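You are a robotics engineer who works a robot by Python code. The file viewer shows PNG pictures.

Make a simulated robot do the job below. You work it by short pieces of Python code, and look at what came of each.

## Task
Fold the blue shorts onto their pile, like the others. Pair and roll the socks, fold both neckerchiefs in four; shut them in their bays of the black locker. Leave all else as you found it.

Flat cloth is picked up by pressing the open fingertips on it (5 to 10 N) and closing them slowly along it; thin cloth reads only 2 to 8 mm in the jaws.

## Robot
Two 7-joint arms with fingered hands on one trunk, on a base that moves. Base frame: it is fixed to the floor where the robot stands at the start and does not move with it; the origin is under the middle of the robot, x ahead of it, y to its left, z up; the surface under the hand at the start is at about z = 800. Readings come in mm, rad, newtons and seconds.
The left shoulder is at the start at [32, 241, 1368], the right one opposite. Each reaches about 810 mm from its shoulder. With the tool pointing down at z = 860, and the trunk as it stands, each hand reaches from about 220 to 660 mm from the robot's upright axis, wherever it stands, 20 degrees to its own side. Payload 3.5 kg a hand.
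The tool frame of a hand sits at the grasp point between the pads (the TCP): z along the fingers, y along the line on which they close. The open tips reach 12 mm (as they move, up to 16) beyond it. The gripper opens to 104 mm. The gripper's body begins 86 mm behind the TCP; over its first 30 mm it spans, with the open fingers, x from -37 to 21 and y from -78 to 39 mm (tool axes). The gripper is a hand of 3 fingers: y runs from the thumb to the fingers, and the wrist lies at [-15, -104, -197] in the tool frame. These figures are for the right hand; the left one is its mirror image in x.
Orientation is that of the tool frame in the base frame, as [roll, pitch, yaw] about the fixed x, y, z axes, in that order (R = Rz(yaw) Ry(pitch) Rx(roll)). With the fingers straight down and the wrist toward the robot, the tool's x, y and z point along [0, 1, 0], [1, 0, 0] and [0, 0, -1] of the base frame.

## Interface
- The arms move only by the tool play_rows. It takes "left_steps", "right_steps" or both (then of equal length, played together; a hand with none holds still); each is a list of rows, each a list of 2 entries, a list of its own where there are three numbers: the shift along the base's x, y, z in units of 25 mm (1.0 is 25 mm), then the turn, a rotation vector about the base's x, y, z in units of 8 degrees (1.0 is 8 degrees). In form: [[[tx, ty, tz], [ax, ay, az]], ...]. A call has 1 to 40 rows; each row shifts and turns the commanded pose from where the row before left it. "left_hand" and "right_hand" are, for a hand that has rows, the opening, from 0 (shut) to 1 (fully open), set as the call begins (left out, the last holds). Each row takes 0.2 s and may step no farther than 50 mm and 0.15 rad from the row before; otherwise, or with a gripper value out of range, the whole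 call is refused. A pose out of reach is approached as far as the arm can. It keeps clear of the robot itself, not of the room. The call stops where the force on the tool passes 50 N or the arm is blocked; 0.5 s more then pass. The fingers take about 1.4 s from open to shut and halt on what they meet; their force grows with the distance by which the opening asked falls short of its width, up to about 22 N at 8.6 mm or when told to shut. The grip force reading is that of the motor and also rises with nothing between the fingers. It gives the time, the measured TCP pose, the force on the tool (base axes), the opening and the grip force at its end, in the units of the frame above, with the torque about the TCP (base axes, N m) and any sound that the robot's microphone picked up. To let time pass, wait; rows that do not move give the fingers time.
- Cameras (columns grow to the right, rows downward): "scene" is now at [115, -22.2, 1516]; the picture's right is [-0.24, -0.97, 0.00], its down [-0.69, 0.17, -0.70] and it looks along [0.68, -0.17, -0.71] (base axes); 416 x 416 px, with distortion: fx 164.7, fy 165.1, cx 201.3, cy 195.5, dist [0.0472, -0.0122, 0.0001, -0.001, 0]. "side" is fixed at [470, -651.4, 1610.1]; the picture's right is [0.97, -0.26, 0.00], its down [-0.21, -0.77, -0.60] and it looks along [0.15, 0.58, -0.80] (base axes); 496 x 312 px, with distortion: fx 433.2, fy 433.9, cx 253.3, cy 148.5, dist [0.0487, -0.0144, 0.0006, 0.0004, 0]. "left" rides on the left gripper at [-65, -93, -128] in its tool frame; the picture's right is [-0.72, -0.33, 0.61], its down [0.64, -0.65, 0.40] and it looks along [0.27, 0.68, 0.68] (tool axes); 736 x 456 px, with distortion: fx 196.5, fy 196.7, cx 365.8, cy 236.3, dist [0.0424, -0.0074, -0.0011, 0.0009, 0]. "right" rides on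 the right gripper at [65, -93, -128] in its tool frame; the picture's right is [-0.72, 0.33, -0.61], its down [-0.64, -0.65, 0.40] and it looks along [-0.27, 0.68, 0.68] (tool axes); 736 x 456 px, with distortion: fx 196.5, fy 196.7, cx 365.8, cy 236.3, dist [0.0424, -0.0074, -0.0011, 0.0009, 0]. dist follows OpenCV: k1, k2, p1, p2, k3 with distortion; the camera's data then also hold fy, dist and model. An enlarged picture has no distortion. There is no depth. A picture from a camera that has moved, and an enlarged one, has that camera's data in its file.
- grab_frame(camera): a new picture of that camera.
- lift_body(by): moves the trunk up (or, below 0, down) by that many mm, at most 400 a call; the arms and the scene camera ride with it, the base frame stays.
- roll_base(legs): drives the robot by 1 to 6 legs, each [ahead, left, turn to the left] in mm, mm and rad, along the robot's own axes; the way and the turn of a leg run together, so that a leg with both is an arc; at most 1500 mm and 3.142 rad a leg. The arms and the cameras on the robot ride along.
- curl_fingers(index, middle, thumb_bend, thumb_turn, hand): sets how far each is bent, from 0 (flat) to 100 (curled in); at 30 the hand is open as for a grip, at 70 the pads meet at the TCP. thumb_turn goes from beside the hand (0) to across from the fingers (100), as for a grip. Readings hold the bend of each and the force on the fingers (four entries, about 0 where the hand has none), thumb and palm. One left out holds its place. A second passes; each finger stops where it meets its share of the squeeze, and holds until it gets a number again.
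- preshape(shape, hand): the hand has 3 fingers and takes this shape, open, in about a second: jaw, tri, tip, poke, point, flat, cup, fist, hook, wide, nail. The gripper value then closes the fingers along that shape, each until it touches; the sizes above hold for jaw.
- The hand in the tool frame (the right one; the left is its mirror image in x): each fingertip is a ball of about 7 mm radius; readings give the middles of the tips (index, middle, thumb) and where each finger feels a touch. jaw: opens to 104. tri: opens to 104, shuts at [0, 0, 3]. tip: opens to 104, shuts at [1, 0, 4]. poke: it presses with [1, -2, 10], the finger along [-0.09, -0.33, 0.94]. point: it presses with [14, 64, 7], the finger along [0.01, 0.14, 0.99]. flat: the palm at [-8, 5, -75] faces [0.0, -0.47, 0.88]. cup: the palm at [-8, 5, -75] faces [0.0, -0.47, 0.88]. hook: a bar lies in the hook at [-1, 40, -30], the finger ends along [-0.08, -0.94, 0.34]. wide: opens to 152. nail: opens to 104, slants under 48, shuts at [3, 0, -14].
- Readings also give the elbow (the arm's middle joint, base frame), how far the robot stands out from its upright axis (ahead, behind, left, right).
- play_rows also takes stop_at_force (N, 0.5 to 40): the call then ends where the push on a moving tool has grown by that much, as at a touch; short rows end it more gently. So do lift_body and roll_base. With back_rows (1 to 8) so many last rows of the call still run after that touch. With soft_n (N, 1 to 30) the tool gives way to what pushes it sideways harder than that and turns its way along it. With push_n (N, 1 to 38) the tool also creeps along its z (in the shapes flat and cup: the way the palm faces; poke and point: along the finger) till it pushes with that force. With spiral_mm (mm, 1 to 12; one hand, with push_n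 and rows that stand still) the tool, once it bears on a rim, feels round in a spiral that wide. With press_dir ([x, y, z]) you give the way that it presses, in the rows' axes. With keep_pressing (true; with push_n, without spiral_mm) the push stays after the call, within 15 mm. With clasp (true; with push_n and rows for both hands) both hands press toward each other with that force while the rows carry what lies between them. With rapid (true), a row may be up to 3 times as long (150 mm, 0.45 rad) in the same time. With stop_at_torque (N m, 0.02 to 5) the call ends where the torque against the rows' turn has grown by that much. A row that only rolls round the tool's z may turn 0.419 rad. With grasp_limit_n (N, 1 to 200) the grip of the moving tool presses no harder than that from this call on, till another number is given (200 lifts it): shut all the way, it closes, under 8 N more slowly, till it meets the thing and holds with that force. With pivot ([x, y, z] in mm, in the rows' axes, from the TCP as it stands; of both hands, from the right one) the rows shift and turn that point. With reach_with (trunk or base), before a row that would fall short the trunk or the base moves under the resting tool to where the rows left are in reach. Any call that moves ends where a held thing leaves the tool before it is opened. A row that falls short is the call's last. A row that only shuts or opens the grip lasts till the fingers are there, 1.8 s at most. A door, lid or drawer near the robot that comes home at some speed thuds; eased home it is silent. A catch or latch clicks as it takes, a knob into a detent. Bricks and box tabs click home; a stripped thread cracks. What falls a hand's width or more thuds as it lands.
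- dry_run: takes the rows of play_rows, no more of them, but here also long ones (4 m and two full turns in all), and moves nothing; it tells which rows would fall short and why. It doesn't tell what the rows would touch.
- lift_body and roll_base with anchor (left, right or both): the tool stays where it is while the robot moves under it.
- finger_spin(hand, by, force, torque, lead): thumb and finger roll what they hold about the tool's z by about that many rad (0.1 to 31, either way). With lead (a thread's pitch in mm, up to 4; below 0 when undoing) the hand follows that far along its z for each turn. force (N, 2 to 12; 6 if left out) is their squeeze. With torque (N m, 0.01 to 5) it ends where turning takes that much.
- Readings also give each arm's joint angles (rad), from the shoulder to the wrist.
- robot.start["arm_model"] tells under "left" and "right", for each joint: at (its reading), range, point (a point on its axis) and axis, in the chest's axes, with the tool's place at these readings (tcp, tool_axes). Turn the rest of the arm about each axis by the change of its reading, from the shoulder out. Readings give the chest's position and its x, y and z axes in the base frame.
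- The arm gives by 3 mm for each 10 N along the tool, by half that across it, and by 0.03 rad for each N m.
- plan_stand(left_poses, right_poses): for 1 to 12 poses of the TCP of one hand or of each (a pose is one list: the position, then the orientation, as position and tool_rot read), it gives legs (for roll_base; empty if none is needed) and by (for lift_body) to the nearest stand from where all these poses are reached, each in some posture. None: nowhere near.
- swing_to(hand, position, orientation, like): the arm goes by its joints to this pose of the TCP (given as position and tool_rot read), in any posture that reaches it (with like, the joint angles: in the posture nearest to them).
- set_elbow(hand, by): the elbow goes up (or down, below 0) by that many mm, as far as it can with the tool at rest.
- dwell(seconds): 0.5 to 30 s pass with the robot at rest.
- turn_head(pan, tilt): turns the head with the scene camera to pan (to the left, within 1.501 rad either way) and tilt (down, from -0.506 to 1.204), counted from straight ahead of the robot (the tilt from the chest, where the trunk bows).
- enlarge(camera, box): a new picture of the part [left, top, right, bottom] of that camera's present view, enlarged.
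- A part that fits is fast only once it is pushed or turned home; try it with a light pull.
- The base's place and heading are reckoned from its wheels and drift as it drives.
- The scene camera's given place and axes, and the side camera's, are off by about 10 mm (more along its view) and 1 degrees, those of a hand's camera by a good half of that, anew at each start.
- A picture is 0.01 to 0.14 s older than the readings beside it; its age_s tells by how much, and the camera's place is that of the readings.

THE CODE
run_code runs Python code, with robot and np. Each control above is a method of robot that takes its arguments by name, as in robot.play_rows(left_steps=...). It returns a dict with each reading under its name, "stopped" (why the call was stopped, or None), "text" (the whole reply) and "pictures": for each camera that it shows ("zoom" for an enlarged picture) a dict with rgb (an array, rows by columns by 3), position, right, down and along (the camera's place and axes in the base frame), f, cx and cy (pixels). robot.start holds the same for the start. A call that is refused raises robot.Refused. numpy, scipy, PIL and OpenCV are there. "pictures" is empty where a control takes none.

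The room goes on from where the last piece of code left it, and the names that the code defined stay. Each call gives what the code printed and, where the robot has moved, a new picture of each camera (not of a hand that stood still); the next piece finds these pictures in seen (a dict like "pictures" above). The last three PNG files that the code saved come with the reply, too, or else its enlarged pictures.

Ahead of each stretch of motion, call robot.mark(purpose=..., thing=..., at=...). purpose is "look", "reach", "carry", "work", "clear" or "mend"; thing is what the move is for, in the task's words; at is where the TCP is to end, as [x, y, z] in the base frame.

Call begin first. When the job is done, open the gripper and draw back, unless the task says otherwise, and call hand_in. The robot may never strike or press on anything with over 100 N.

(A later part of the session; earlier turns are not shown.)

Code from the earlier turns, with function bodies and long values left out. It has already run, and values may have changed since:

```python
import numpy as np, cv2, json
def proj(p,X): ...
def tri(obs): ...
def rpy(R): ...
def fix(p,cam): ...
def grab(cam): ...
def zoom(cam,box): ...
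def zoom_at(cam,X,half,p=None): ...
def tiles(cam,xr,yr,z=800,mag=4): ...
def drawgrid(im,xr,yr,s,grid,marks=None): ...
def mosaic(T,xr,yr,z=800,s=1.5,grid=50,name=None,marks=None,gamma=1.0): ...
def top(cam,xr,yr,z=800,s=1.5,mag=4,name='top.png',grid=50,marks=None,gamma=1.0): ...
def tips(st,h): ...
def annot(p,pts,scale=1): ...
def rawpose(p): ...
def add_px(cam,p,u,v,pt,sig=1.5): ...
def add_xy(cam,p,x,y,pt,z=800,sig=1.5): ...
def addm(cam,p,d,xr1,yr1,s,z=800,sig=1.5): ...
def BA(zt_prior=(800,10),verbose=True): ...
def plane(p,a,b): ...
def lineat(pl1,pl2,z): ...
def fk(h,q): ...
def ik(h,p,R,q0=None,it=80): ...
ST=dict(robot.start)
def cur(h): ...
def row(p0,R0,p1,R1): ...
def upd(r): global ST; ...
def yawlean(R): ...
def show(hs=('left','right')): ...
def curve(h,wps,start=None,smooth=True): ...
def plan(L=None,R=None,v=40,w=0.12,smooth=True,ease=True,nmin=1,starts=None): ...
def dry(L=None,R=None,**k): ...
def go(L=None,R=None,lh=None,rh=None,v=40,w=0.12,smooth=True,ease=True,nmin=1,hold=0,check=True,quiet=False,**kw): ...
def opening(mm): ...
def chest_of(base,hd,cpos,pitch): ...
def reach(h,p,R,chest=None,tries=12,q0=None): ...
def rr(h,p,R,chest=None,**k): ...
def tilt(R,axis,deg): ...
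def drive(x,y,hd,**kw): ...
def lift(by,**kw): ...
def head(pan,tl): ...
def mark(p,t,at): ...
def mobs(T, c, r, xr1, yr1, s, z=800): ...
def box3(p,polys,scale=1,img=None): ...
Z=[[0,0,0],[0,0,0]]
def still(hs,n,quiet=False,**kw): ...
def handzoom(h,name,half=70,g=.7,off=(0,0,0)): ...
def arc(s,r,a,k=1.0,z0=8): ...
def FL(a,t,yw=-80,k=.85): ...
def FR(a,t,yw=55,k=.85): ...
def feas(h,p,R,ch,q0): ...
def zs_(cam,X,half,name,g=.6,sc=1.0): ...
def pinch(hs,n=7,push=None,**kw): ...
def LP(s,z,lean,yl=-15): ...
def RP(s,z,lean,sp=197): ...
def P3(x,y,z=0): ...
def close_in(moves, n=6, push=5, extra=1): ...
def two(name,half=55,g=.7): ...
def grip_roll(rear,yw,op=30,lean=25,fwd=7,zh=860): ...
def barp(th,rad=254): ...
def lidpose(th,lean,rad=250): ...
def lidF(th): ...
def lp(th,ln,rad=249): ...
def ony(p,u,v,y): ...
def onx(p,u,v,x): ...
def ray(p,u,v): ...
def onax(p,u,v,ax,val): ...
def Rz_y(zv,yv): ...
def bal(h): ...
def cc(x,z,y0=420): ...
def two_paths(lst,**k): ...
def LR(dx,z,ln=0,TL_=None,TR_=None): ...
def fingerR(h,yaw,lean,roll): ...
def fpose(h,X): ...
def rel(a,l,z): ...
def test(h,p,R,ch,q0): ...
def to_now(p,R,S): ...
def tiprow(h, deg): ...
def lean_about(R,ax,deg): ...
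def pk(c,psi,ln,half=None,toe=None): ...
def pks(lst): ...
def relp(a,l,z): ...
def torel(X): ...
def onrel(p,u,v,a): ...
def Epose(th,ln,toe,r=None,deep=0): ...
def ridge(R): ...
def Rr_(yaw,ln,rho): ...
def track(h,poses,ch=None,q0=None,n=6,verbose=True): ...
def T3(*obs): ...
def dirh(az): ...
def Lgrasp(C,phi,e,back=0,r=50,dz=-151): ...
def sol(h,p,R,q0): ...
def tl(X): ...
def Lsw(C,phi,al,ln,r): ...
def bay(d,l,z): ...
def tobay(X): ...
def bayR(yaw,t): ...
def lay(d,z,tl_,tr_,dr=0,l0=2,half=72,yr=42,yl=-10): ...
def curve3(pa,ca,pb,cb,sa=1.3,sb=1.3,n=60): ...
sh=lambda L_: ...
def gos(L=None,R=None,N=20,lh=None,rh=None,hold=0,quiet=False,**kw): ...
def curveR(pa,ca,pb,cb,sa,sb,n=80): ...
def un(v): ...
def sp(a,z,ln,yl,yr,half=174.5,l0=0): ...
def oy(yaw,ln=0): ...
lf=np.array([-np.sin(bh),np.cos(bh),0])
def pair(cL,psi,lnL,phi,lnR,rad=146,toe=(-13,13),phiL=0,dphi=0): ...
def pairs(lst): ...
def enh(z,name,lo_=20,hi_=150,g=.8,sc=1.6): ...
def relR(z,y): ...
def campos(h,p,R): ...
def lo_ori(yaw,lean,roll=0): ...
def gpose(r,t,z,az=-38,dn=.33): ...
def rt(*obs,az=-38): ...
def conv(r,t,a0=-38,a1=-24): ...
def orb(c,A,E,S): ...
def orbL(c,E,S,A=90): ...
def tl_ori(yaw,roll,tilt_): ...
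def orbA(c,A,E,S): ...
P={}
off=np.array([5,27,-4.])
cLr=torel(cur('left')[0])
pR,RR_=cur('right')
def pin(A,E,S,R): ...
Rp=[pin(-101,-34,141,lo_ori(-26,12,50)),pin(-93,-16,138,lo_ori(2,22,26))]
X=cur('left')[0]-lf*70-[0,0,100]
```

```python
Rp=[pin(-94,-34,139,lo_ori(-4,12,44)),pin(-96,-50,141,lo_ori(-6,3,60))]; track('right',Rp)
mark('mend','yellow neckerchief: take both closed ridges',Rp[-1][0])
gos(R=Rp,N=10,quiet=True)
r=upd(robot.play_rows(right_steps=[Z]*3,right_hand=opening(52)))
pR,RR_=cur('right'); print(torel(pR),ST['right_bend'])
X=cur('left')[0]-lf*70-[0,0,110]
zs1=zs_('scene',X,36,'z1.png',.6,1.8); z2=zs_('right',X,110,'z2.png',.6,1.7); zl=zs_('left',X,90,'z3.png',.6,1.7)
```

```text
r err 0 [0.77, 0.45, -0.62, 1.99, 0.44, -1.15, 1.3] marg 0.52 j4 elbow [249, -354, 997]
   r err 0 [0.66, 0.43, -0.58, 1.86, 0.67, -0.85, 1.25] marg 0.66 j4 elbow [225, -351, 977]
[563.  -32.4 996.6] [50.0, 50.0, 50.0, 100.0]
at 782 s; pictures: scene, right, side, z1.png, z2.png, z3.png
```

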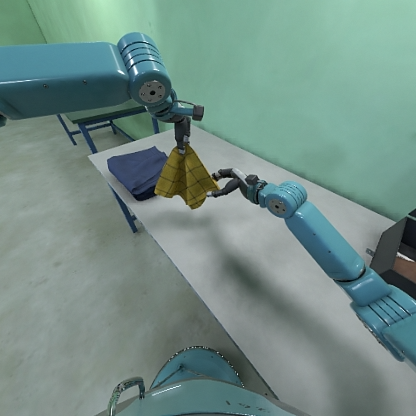

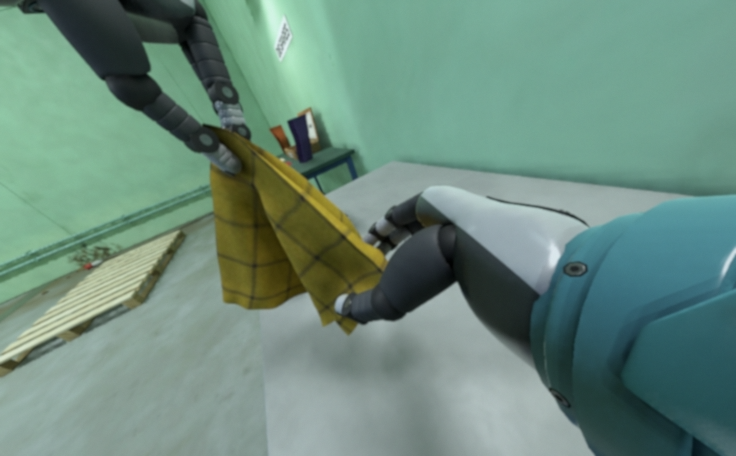

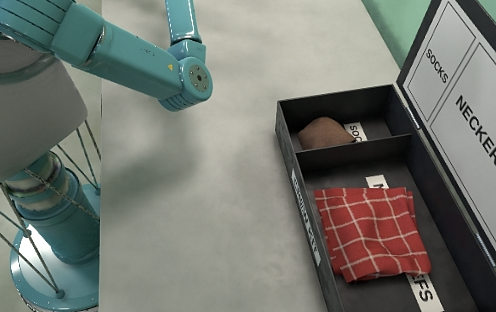

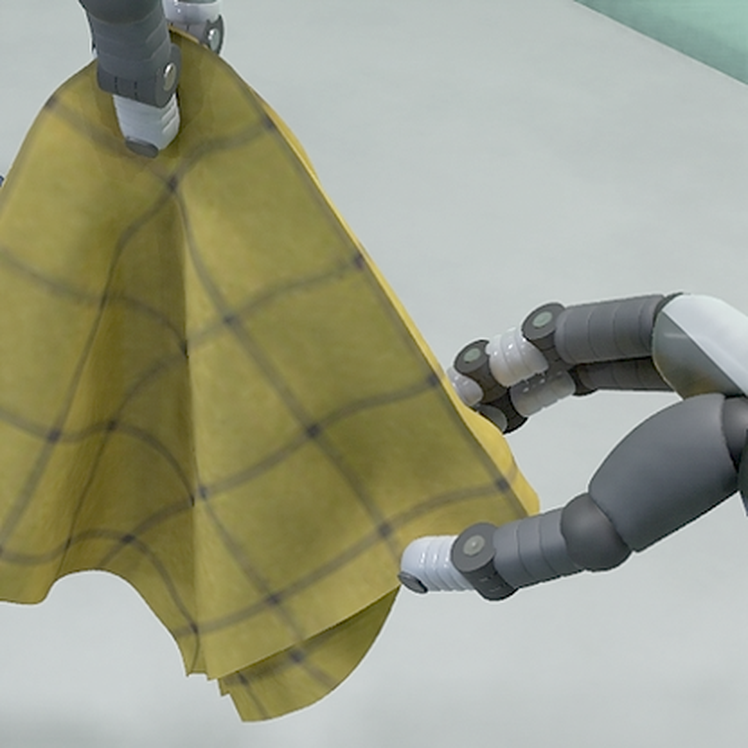

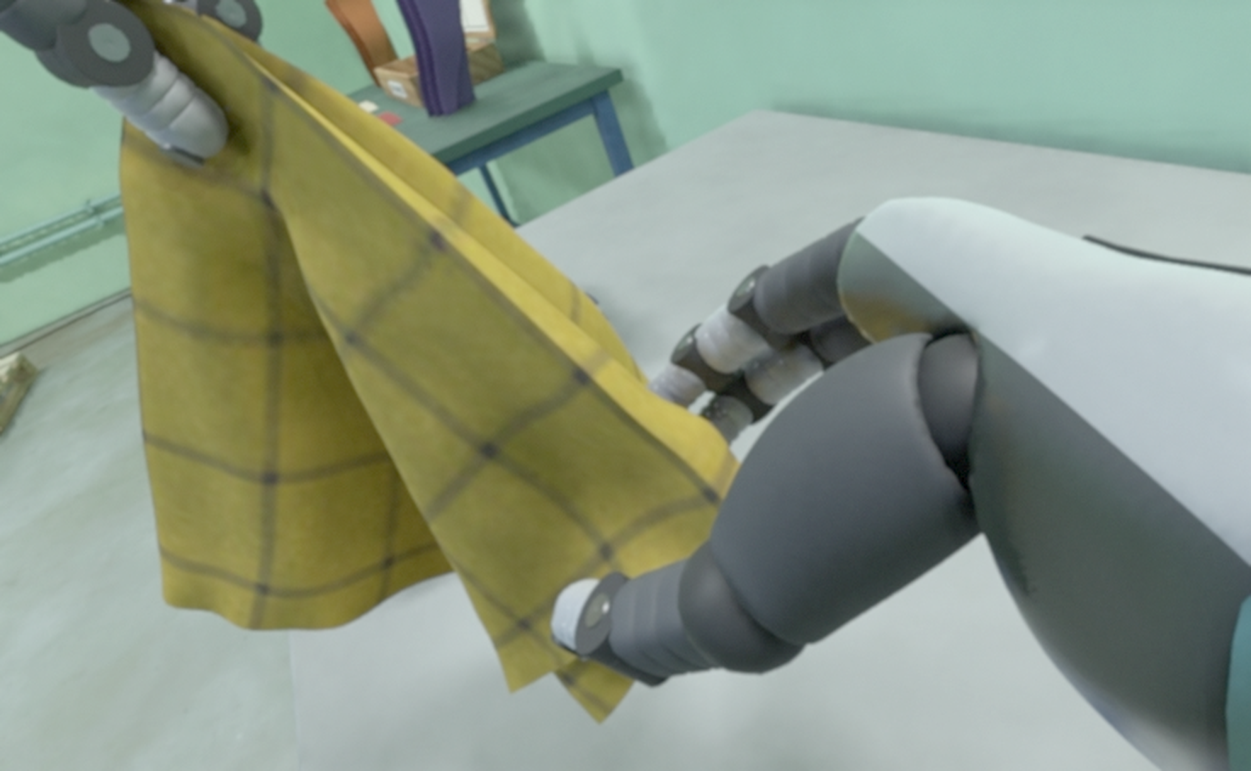

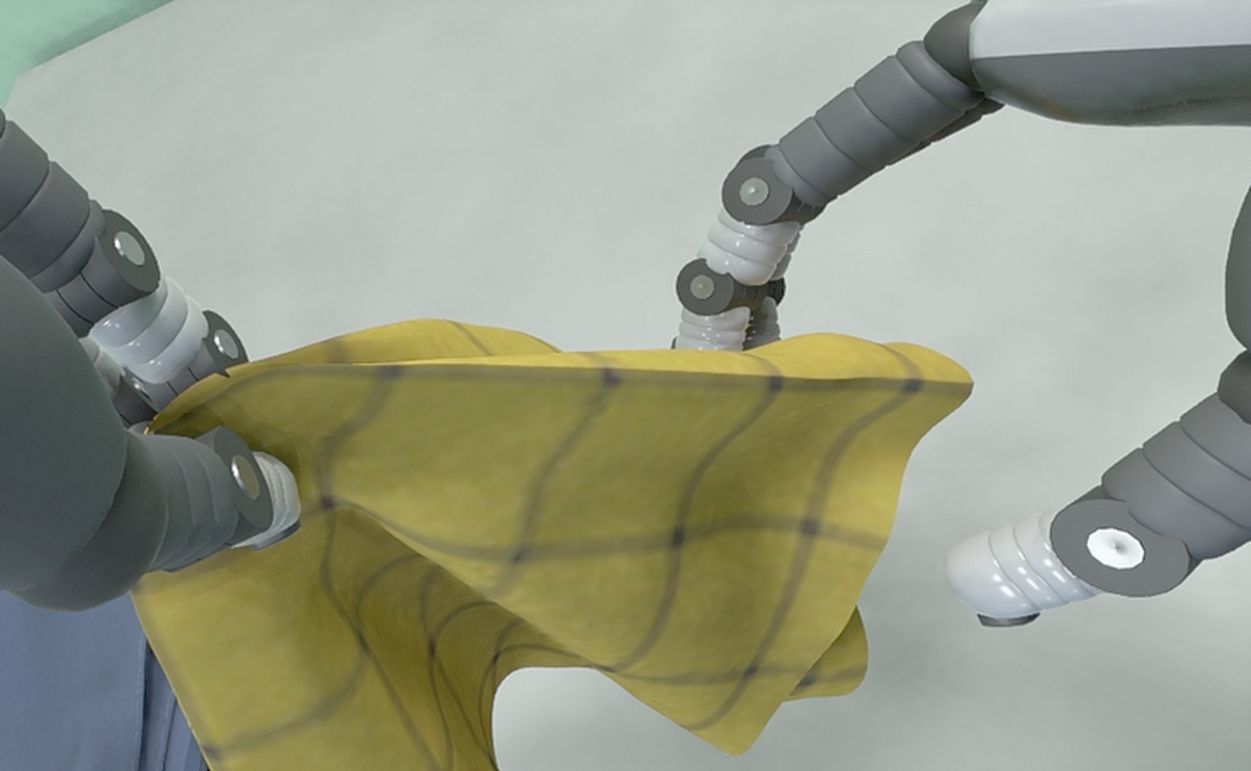

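```python
Rp=[(pR-RR_[:,2]*38+[0,0,-2],RR_),(relp(596,-82,1012),lo_ori(2,2,62))]; track('right',Rp)
mark('mend','yellow neckerchief: take both closed ridges',Rp[-1][0])
gos(R=Rp,N=9,rh=opening(88),hold=4)
X=cur('left')[0]-lf*80-[0,0,110]
zs1=zs_('scene',X,36,'z1.png',.6,1.8); z2=zs_('right',X,95,'z2.png',.6,1.7); zl=zs_('left',X,80,'z3.png',.6,1.7)
```

```text
r err 0 [0.65, 0.53, -0.53, 1.93, 0.75, -0.87, 1.25] marg 0.58 j4 elbow [219, -379, 987]
   r err 0 [0.81, 0.56, -0.58, 1.6, 1.26, -0.77, 0.8] marg 0.91 j4 elbow [249, -384, 1017]
t 785.1 stopped: None base [88.4, 61.8, 0.825] chest [115.7, 93.6, 1208.4]
right [ 555.1  444.5 1011.9] yaw 48 z [-0.65, 0.6, -0.47] F [-0.5, 0.0, -0.2] w 88.4 gf 0.1 ff [0.1, 0.0, 0.1, 0.1, 0.0, 0.1] q [0.822, 0.562, -0.593, 1.595, 1.272, -0.766, 0.794]
["right joints allow a turn about the tool's z of: [2.094, -1.396]"]
at 785 s; pictures: scene, right, side, z1.png, z2.png, z3.png
```

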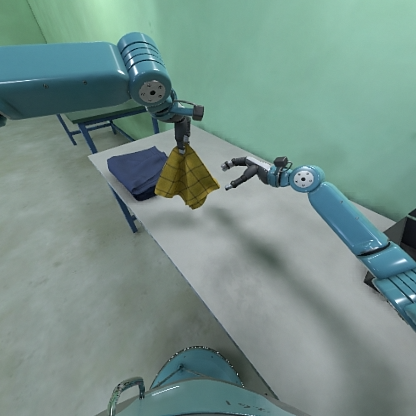

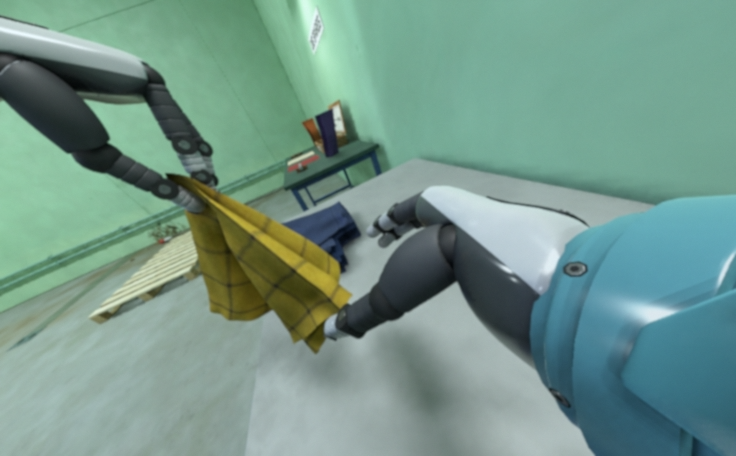

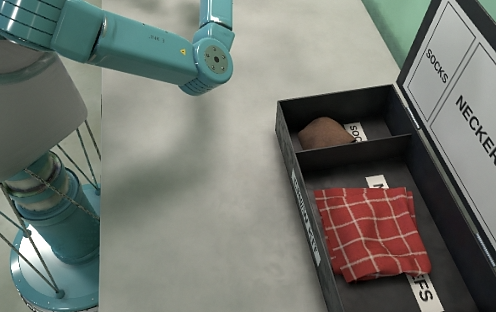

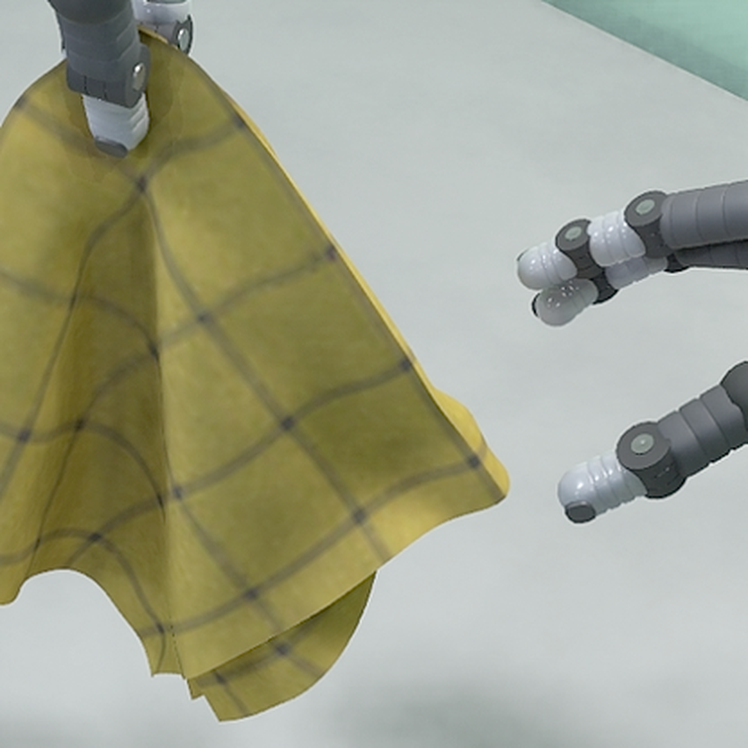

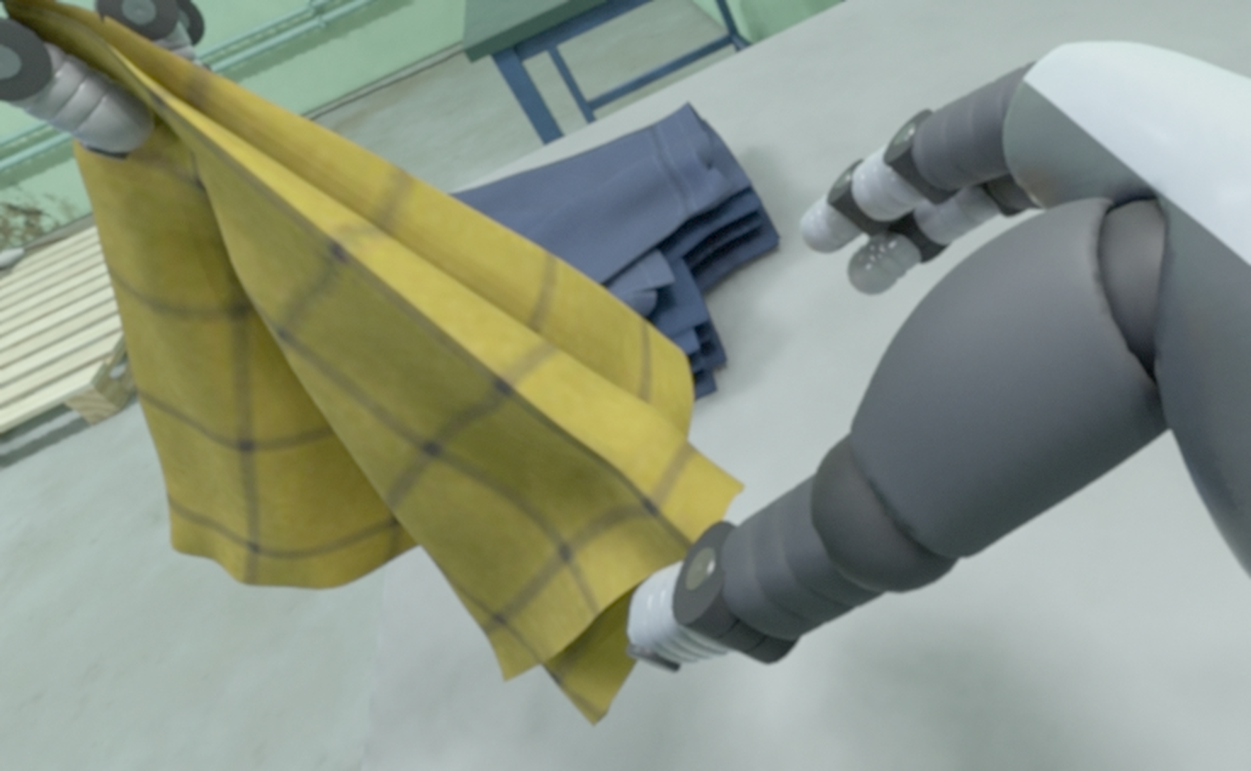

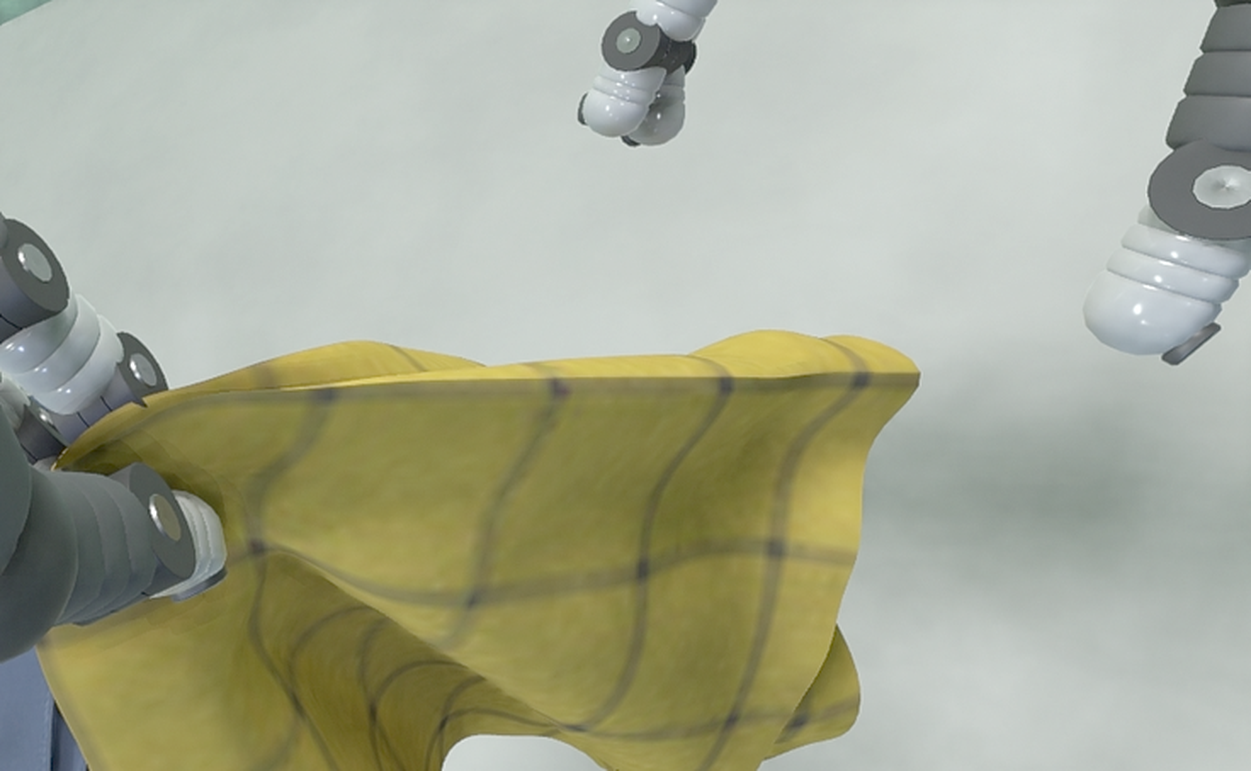

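```python
s=1.7
for n,a,b in (('mid4',(860,380),(651,507)),('mid3',(726,385),(502,386)),('mid2',(560,388),(339,253)),('out1_4',(776,548),(565,552)),('in crest4',(830,338),(692,447)),('far2',(252,366),(408,176)),('far3',(388,345),(556,257))):
    X,e=tri([(zl,a[0]/s,a[1]/s),(z2,b[0]/s,b[1]/s)]); P[n]=torel(X); print(n,P[n].round(),e)
o,w=ray(z2,645/s,321/s); 
for t in range(170,300,12):
    X=torel(o+w*t); print(t,X.round(),np.linalg.norm(X-P['far3']).round(),np.linalg.norm(X-cLr).round(), (np.array(proj(zl,o+w*t)[0])*s).round())
zz=zoom('right',[290,235,365,320]); enh(zz,'z1.png',10,190,sc=1.8)
```

```text
mid4 [572. -53. 996.] [0.3, 0.3]
mid3 [ 575.  -29. 1032.] [0.3, 0.3]
mid2 [ 578.   -6. 1068.] [0.5, 0.5]
out1_4 [567. -18. 978.] [0.0, 0.0]
in crest4 [583. -58. 999.] [2.6, 2.6]
far2 [ 630.   29. 1062.] [6.2, 6.2]
far3 [ 637.    5. 1024.] [5.2, 5.2]
170 [ 589.  -63. 1037.] 83.0 138.0 [779. 206.]
182 [ 596.  -55. 1030.] 73.0 135.0 [725. 238.]
194 [ 602.  -48. 1024.] 62.0 133.0 [677. 266.]
206 [ 609.  -40. 1017.] 53.0 132.0 [633. 293.]
218 [ 616.  -32. 1011.] 44.0 132.0 [593. 316.]
230 [ 622.  -25. 1004.] 38.0 134.0 [556. 338.]
242 [629. -17. 998.] 34.0 136.0 [523. 358.]
254 [636.  -9. 992.] 35.0 139.0 [492. 377.]
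266 [642.  -2. 985.] 39.0 144.0 [463. 394.]
278 [649.   6. 979.] 47.0 149.0 [437. 409.]
290 [656.  14. 972.] 56.0 155.0 [412. 424.]
at 785 s; pictures: z1.png
```

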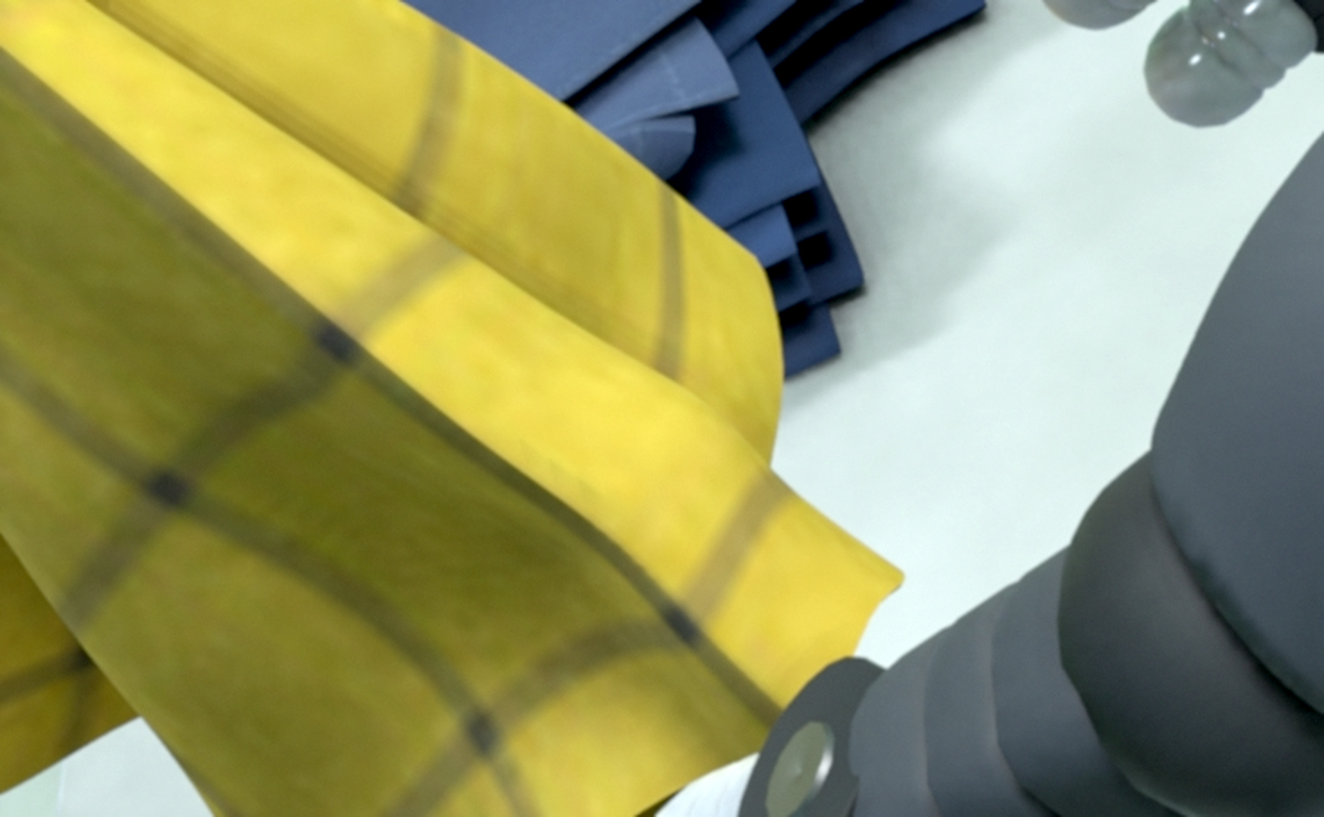

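```python
mark('mend','yellow neckerchief: take both closed ridges',relp(563,-54,1005))
r=upd(robot.preshape(shape='wide',hand='right')); print(ST['right_grip_width'],ST['right_fingertips'])
Lp=[(relp(570,53,1111),lo_ori(-37,5,0))]; Rp=[(relp(562,-58,1006),lo_ori(16,-6,64))]; track('left',Lp); track('right',Rp)
gos(L=Lp,R=Rp,N=10,rh=135/152,hold=4); print(ST['right_fingertips'])
X=relp(550,-10,990)
zs1=zs_('scene',X,36,'z1.png',.6,1.8); z2=zs_('right',X,95,'z2.png',.6,1.7); zl=zs_('left',X,80,'z3.png',.6,1.7)
```

```text
149.6 [[5.9, 82.1, -14.3], [-10.9, 81.7, -12.9], [0.1, -81.7, -14.0]]
   l err 0 [1.91, 0.53, -1.57, 1.61, 1.41, -1.02, 0.53] marg 0.90 j4 elbow [329, 370, 1264]
   r err 0 [0.92, 0.47, -0.6, 1.35, 1.68, -1.05, 0.35] marg 0.87 j2 elbow [277, -360, 1030]
t 789.0 stopped: None base [88.4, 61.8, 0.825] chest [115.6, 93.5, 1208.8]
left [ 436.8  516.4 1109.4] yaw 10 z [0.08, 0.01, -1.0] F [0.3, 0.1, -0.1] w 0.1 gf 21.4 ff [0.1, 0.0, 0.1, 0.0, 0.0, 0.0] q [1.908, 0.531, -1.569, 1.607, 1.422, -1.014, 0.52]
right [ 512.7  434.5 1005.8] yaw 69 z [-0.85, 0.31, -0.43] F [0.2, -0.4, 0.3] w 134.8 gf 0.1 ff [0.0, 0.1, 0.0, 0.0, 0.1, 0.1] q [0.913, 0.466, -0.588, 1.354, 1.67, -1.051, 0.351]
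["left joints allow a turn about the tool's z of: [1.396, -2.269]", "right joints allow a turn about the tool's z of: [1.92, -1.047]"]
[[5.4, 73.3, -6.3], [-10.6, 74.8, -5.7], [0.6, -73.9, -7.3]]
at 789 s; pictures: scene, right, left, side, z1.png, z2.png, z3.png
```

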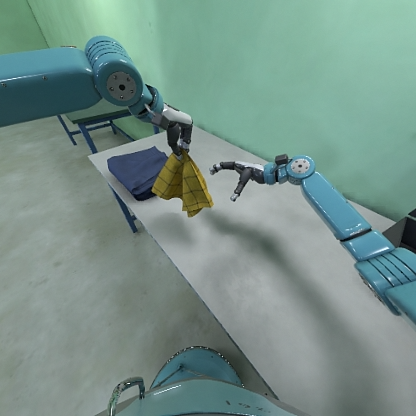

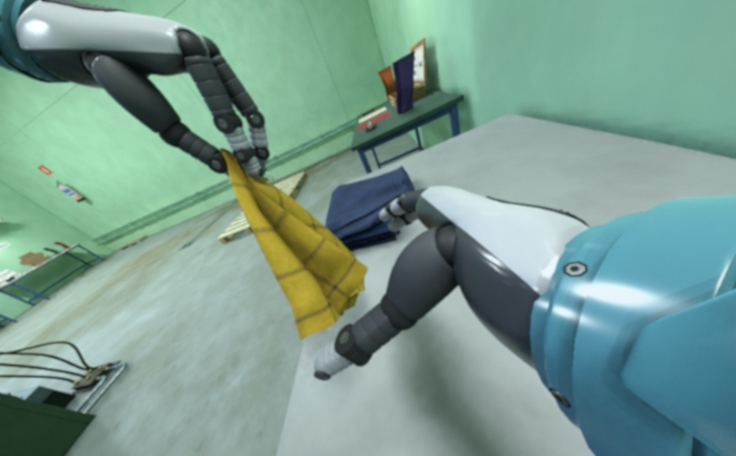

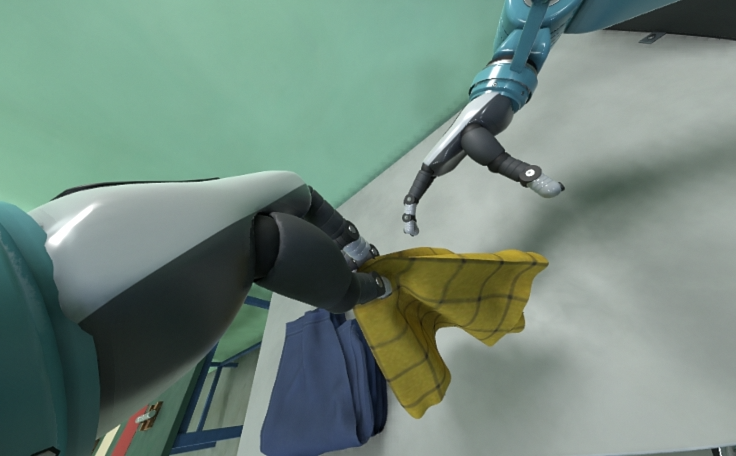

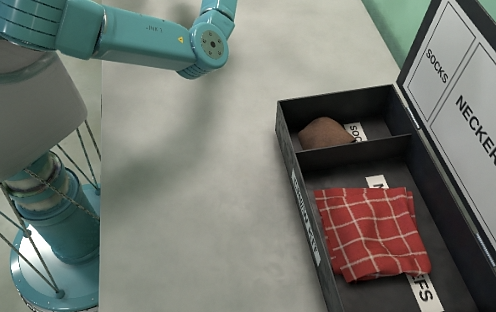

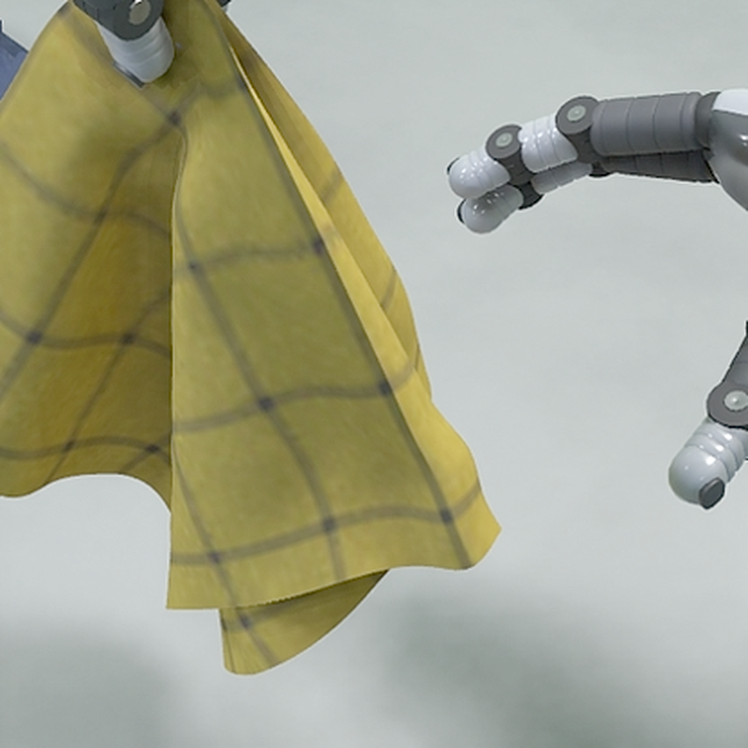

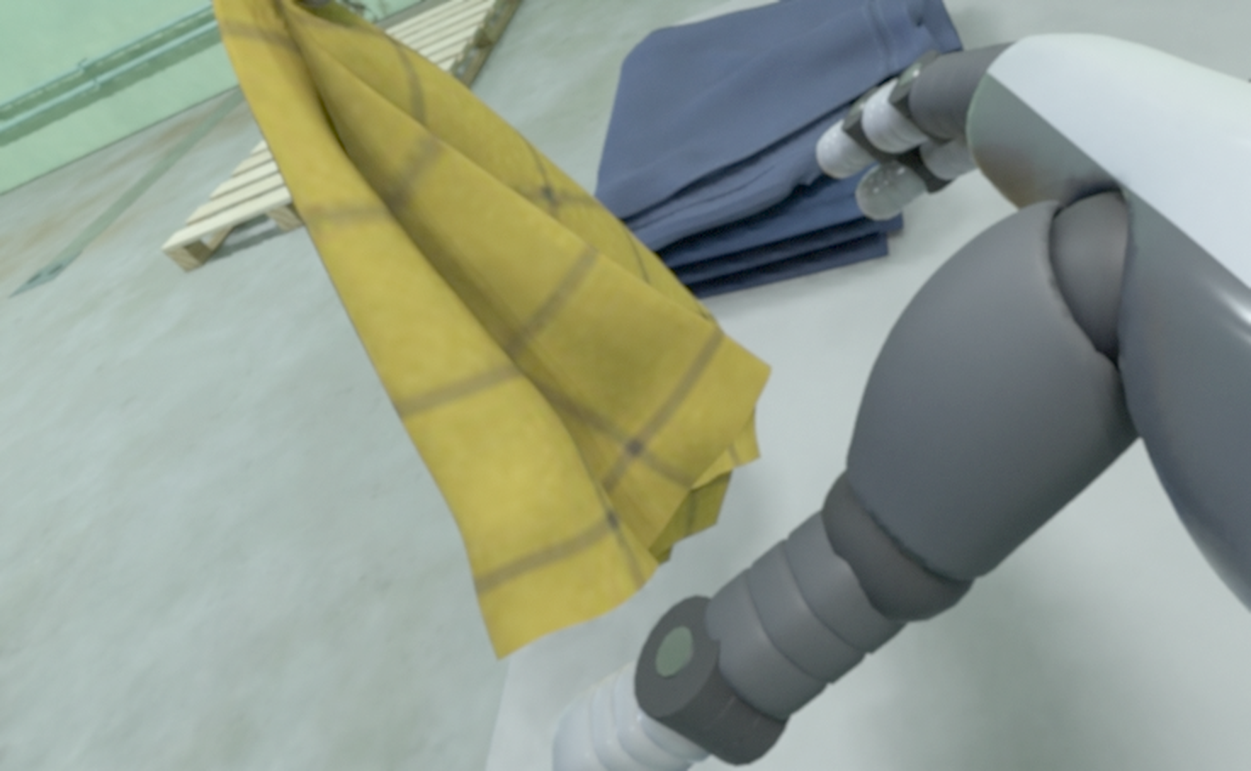

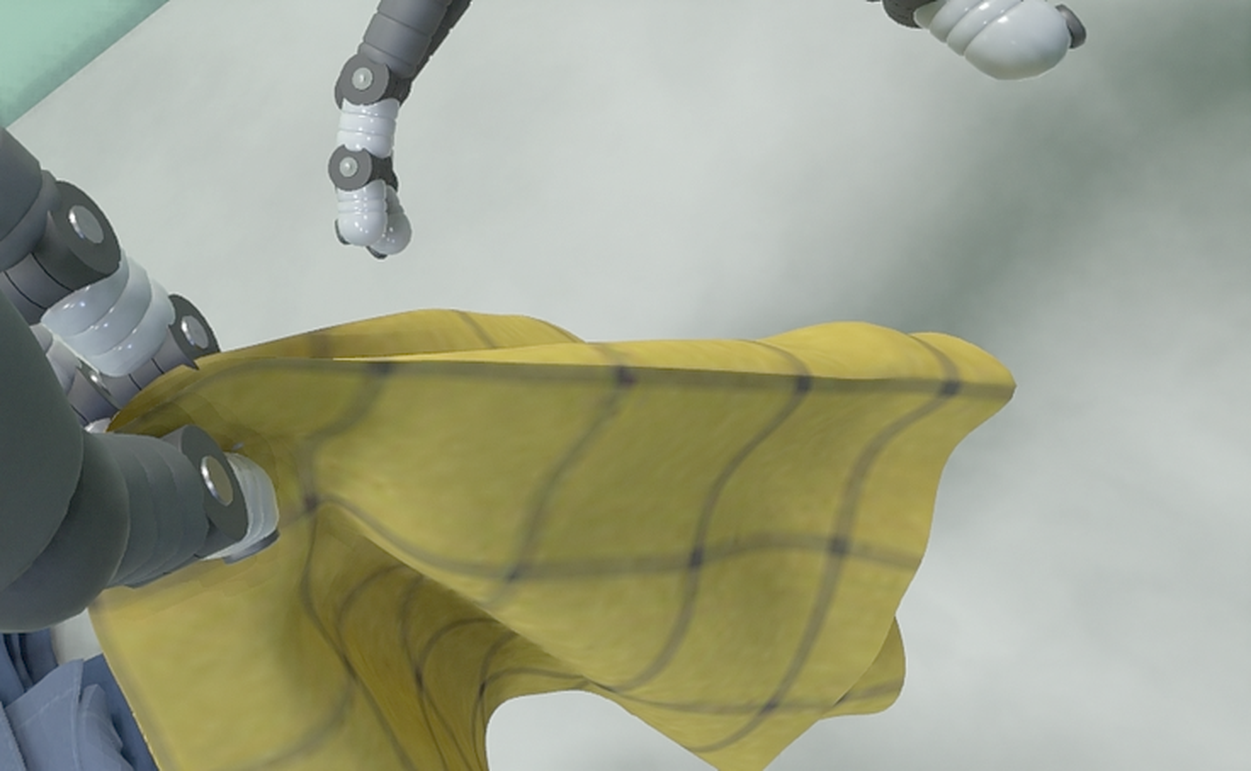

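```python
def rt2(X,az=16):
    a=np.radians(az); return np.round([X[0]*np.sin(a)-X[1]*np.cos(a),X[0]*np.cos(a)+X[1]*np.sin(a),X[2]])
for n,obs in (('mid4',[(zl,950/s,387/s),(zs1,446/1.8,517/1.8)]),('mid4r',[(zl,950/s,387/s),(z2,474/s,588/s)]),('mid3r',[(zl,803/s,383/s),(z2,398/s,412/s)]),('out1_4',[(zl,838/s,545/s),(zs1,329/1.8,523/1.8)]),('far3',[(zl,455/s,311/s),(z2,595/s,252/s)]),('far3s',[(zs1,398/1.8,280/1.8),(z2,595/s,252/s)]),('far2',[(zl,318/s,330/s),(z2,440/s,143/s)]),('far2s',[(zs1,341/1.8,176/1.8),(z2,440/s,143/s)]),('far4s',[(zs1,420/1.8,345/1.8),(z2,722/s,333/s)])):
    X,e=tri(obs); P[n]=torel(X); print(n,P[n].round(),rt2(P[n]),e)
o,w=ray(z2,722/s,333/s); 
for t in range(190,280,12):
    X=torel(o+w*t); print(t,X.round(),rt2(X),np.linalg.norm(X-P['far3']).round(),np.linalg.norm(X-torel(cur('left')[0])).round(), (np.array(proj(zl,o+w*t)[0])*s).round(),(np.array(proj(zs1,o+w*t)[0])*1.8).round())
print(rt2(torel(cur('right')[0])),rt2(torel(cur('left')[0])))
```

```text
mid4 [496. -28. 982.] [164. 469. 982.] [2.2, 2.2]
mid4r [494. -23. 992.] [158. 469. 992.] [0.1, 0.1]
mid3r [ 510.   -5. 1027.] [ 145.  488. 1027.] [0.3, 0.3]
out1_4 [512.   6. 963.] [135. 493. 963.] [2.5, 2.5]
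far3 [ 574.   -6. 1026.] [ 164.  550. 1026.] [7.2, 7.2]
far3s [ 562.  -16. 1024.] [ 170.  536. 1024.] [4.9, 4.9]
far2 [ 570.   20. 1068.] [ 138.  554. 1068.] [12.1, 12.1]
far2s [ 554.    1. 1064.] [ 152.  533. 1064.] [2.4, 2.4]
far4s [576. -24. 984.] [182. 547. 984.] [3.8, 3.8]
190 [ 568.  -44. 1006.] [ 199.  534. 1006.] 44.0 142.0 [591. 226.] [485. 298.]
202 [572. -36. 998.] [192. 540. 998.] 41.0 142.0 [575. 267.] [456. 308.]
214 [576. -27. 991.] [185. 546. 991.] 41.0 143.0 [560. 306.] [427. 317.]
226 [580. -19. 983.] [178. 552. 983.] 45.0 145.0 [546. 344.] [399. 327.]
238 [584. -10. 976.] [171. 558. 976.] 52.0 148.0 [532. 380.] [372. 336.]
250 [588.  -1. 968.] [163. 565. 968.] 60.0 152.0 [519. 415.] [346. 345.]
262 [592.   7. 961.] [156. 571. 961.] 69.0 157.0 [507. 448.] [320. 354.]
274 [596.  16. 954.] [149. 577. 954.] 79.0 162.0 [495. 480.] [295. 362.]
[ 211.  524. 1006.] [ 107.  563. 1109.]
at 789 s; pictures: none, as the robot has not moved
```

```python
def byT(T,az,w=80,roll=62):
    R=lo_ori(az,0,roll); return relp(*T)+R[:,1]*(w/2+7)-R[:,2]*3,R
s0=byT((498,1,984),-30); pre=(s0[0]-s0[1][:,2]*42-s0[1][:,1]*6,s0[1])
Rp=[(relp(535,-66,1006),lo_ori(-12,-2,63)),pre,s0]; track('right',Rp); print(torel(pre[0]),torel(s0[0]))
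print([round(np.linalg.norm(campos('left',*cur('left'))-campos('right',*b))) for b in Rp])
mark('mend','yellow neckerchief: take both closed ridges',s0[0])
gos(R=Rp,N=14,rh=82/152,hold=2); print(ST['right_fingertips'],[torel(x).round() for x in tips(ST,'right')])
X=relp(530,-15,990)
zs1=zs_('scene',X,32,'z1.png',.6,1.8); z2=zs_('right',X,95,'z2.png',.6,1.7); zl=zs_('left',X,80,'z3.png',.6,1.7)
```

```text
r err 0 [0.59, 0.6, -0.56, 2.01, 0.71, -0.81, 1.39] marg 0.51 j4 elbow [200, -396, 986]
   r err 0 [0.4, 0.34, -0.55, 2.23, 0.04, -1.14, 1.7] marg 0.28 j4 elbow [165, -326, 935]
   r err 0 [0.44, 0.26, -0.6, 2.08, -0.03, -1.07, 1.71] marg 0.43 j4 elbow [177, -299, 933]
[ 513.6  -53.9 1005.1] [537.4 -24.8 985.4]
[224, 187, 173]
t 792.8 stopped: None base [88.4, 61.8, 0.825] chest [115.8, 93.7, 1208.3]
right [469.9 439.6 985.3] yaw 17 z [-0.27, 0.84, -0.47] F [0.1, -0.3, 0.2] w 81.5 gf 0.1 ff [0.0, 0.1, 0.1, 0.0, 0.1, 0.0] q [0.447, 0.258, -0.609, 2.084, -0.028, -1.077, 1.712]
["right joints allow a turn about the tool's z of: [1.92, -5.934]"]
[[5.3, 48.6, 4.2], [-11.2, 47.6, 4.0], [-0.5, -49.7, 3.0]] [array([582., -43., 988.]), array([577., -49., 973.]), array([494.,   3., 984.])]
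at 793 s; pictures: scene, right, side, z1.png, z2.png, z3.png
```

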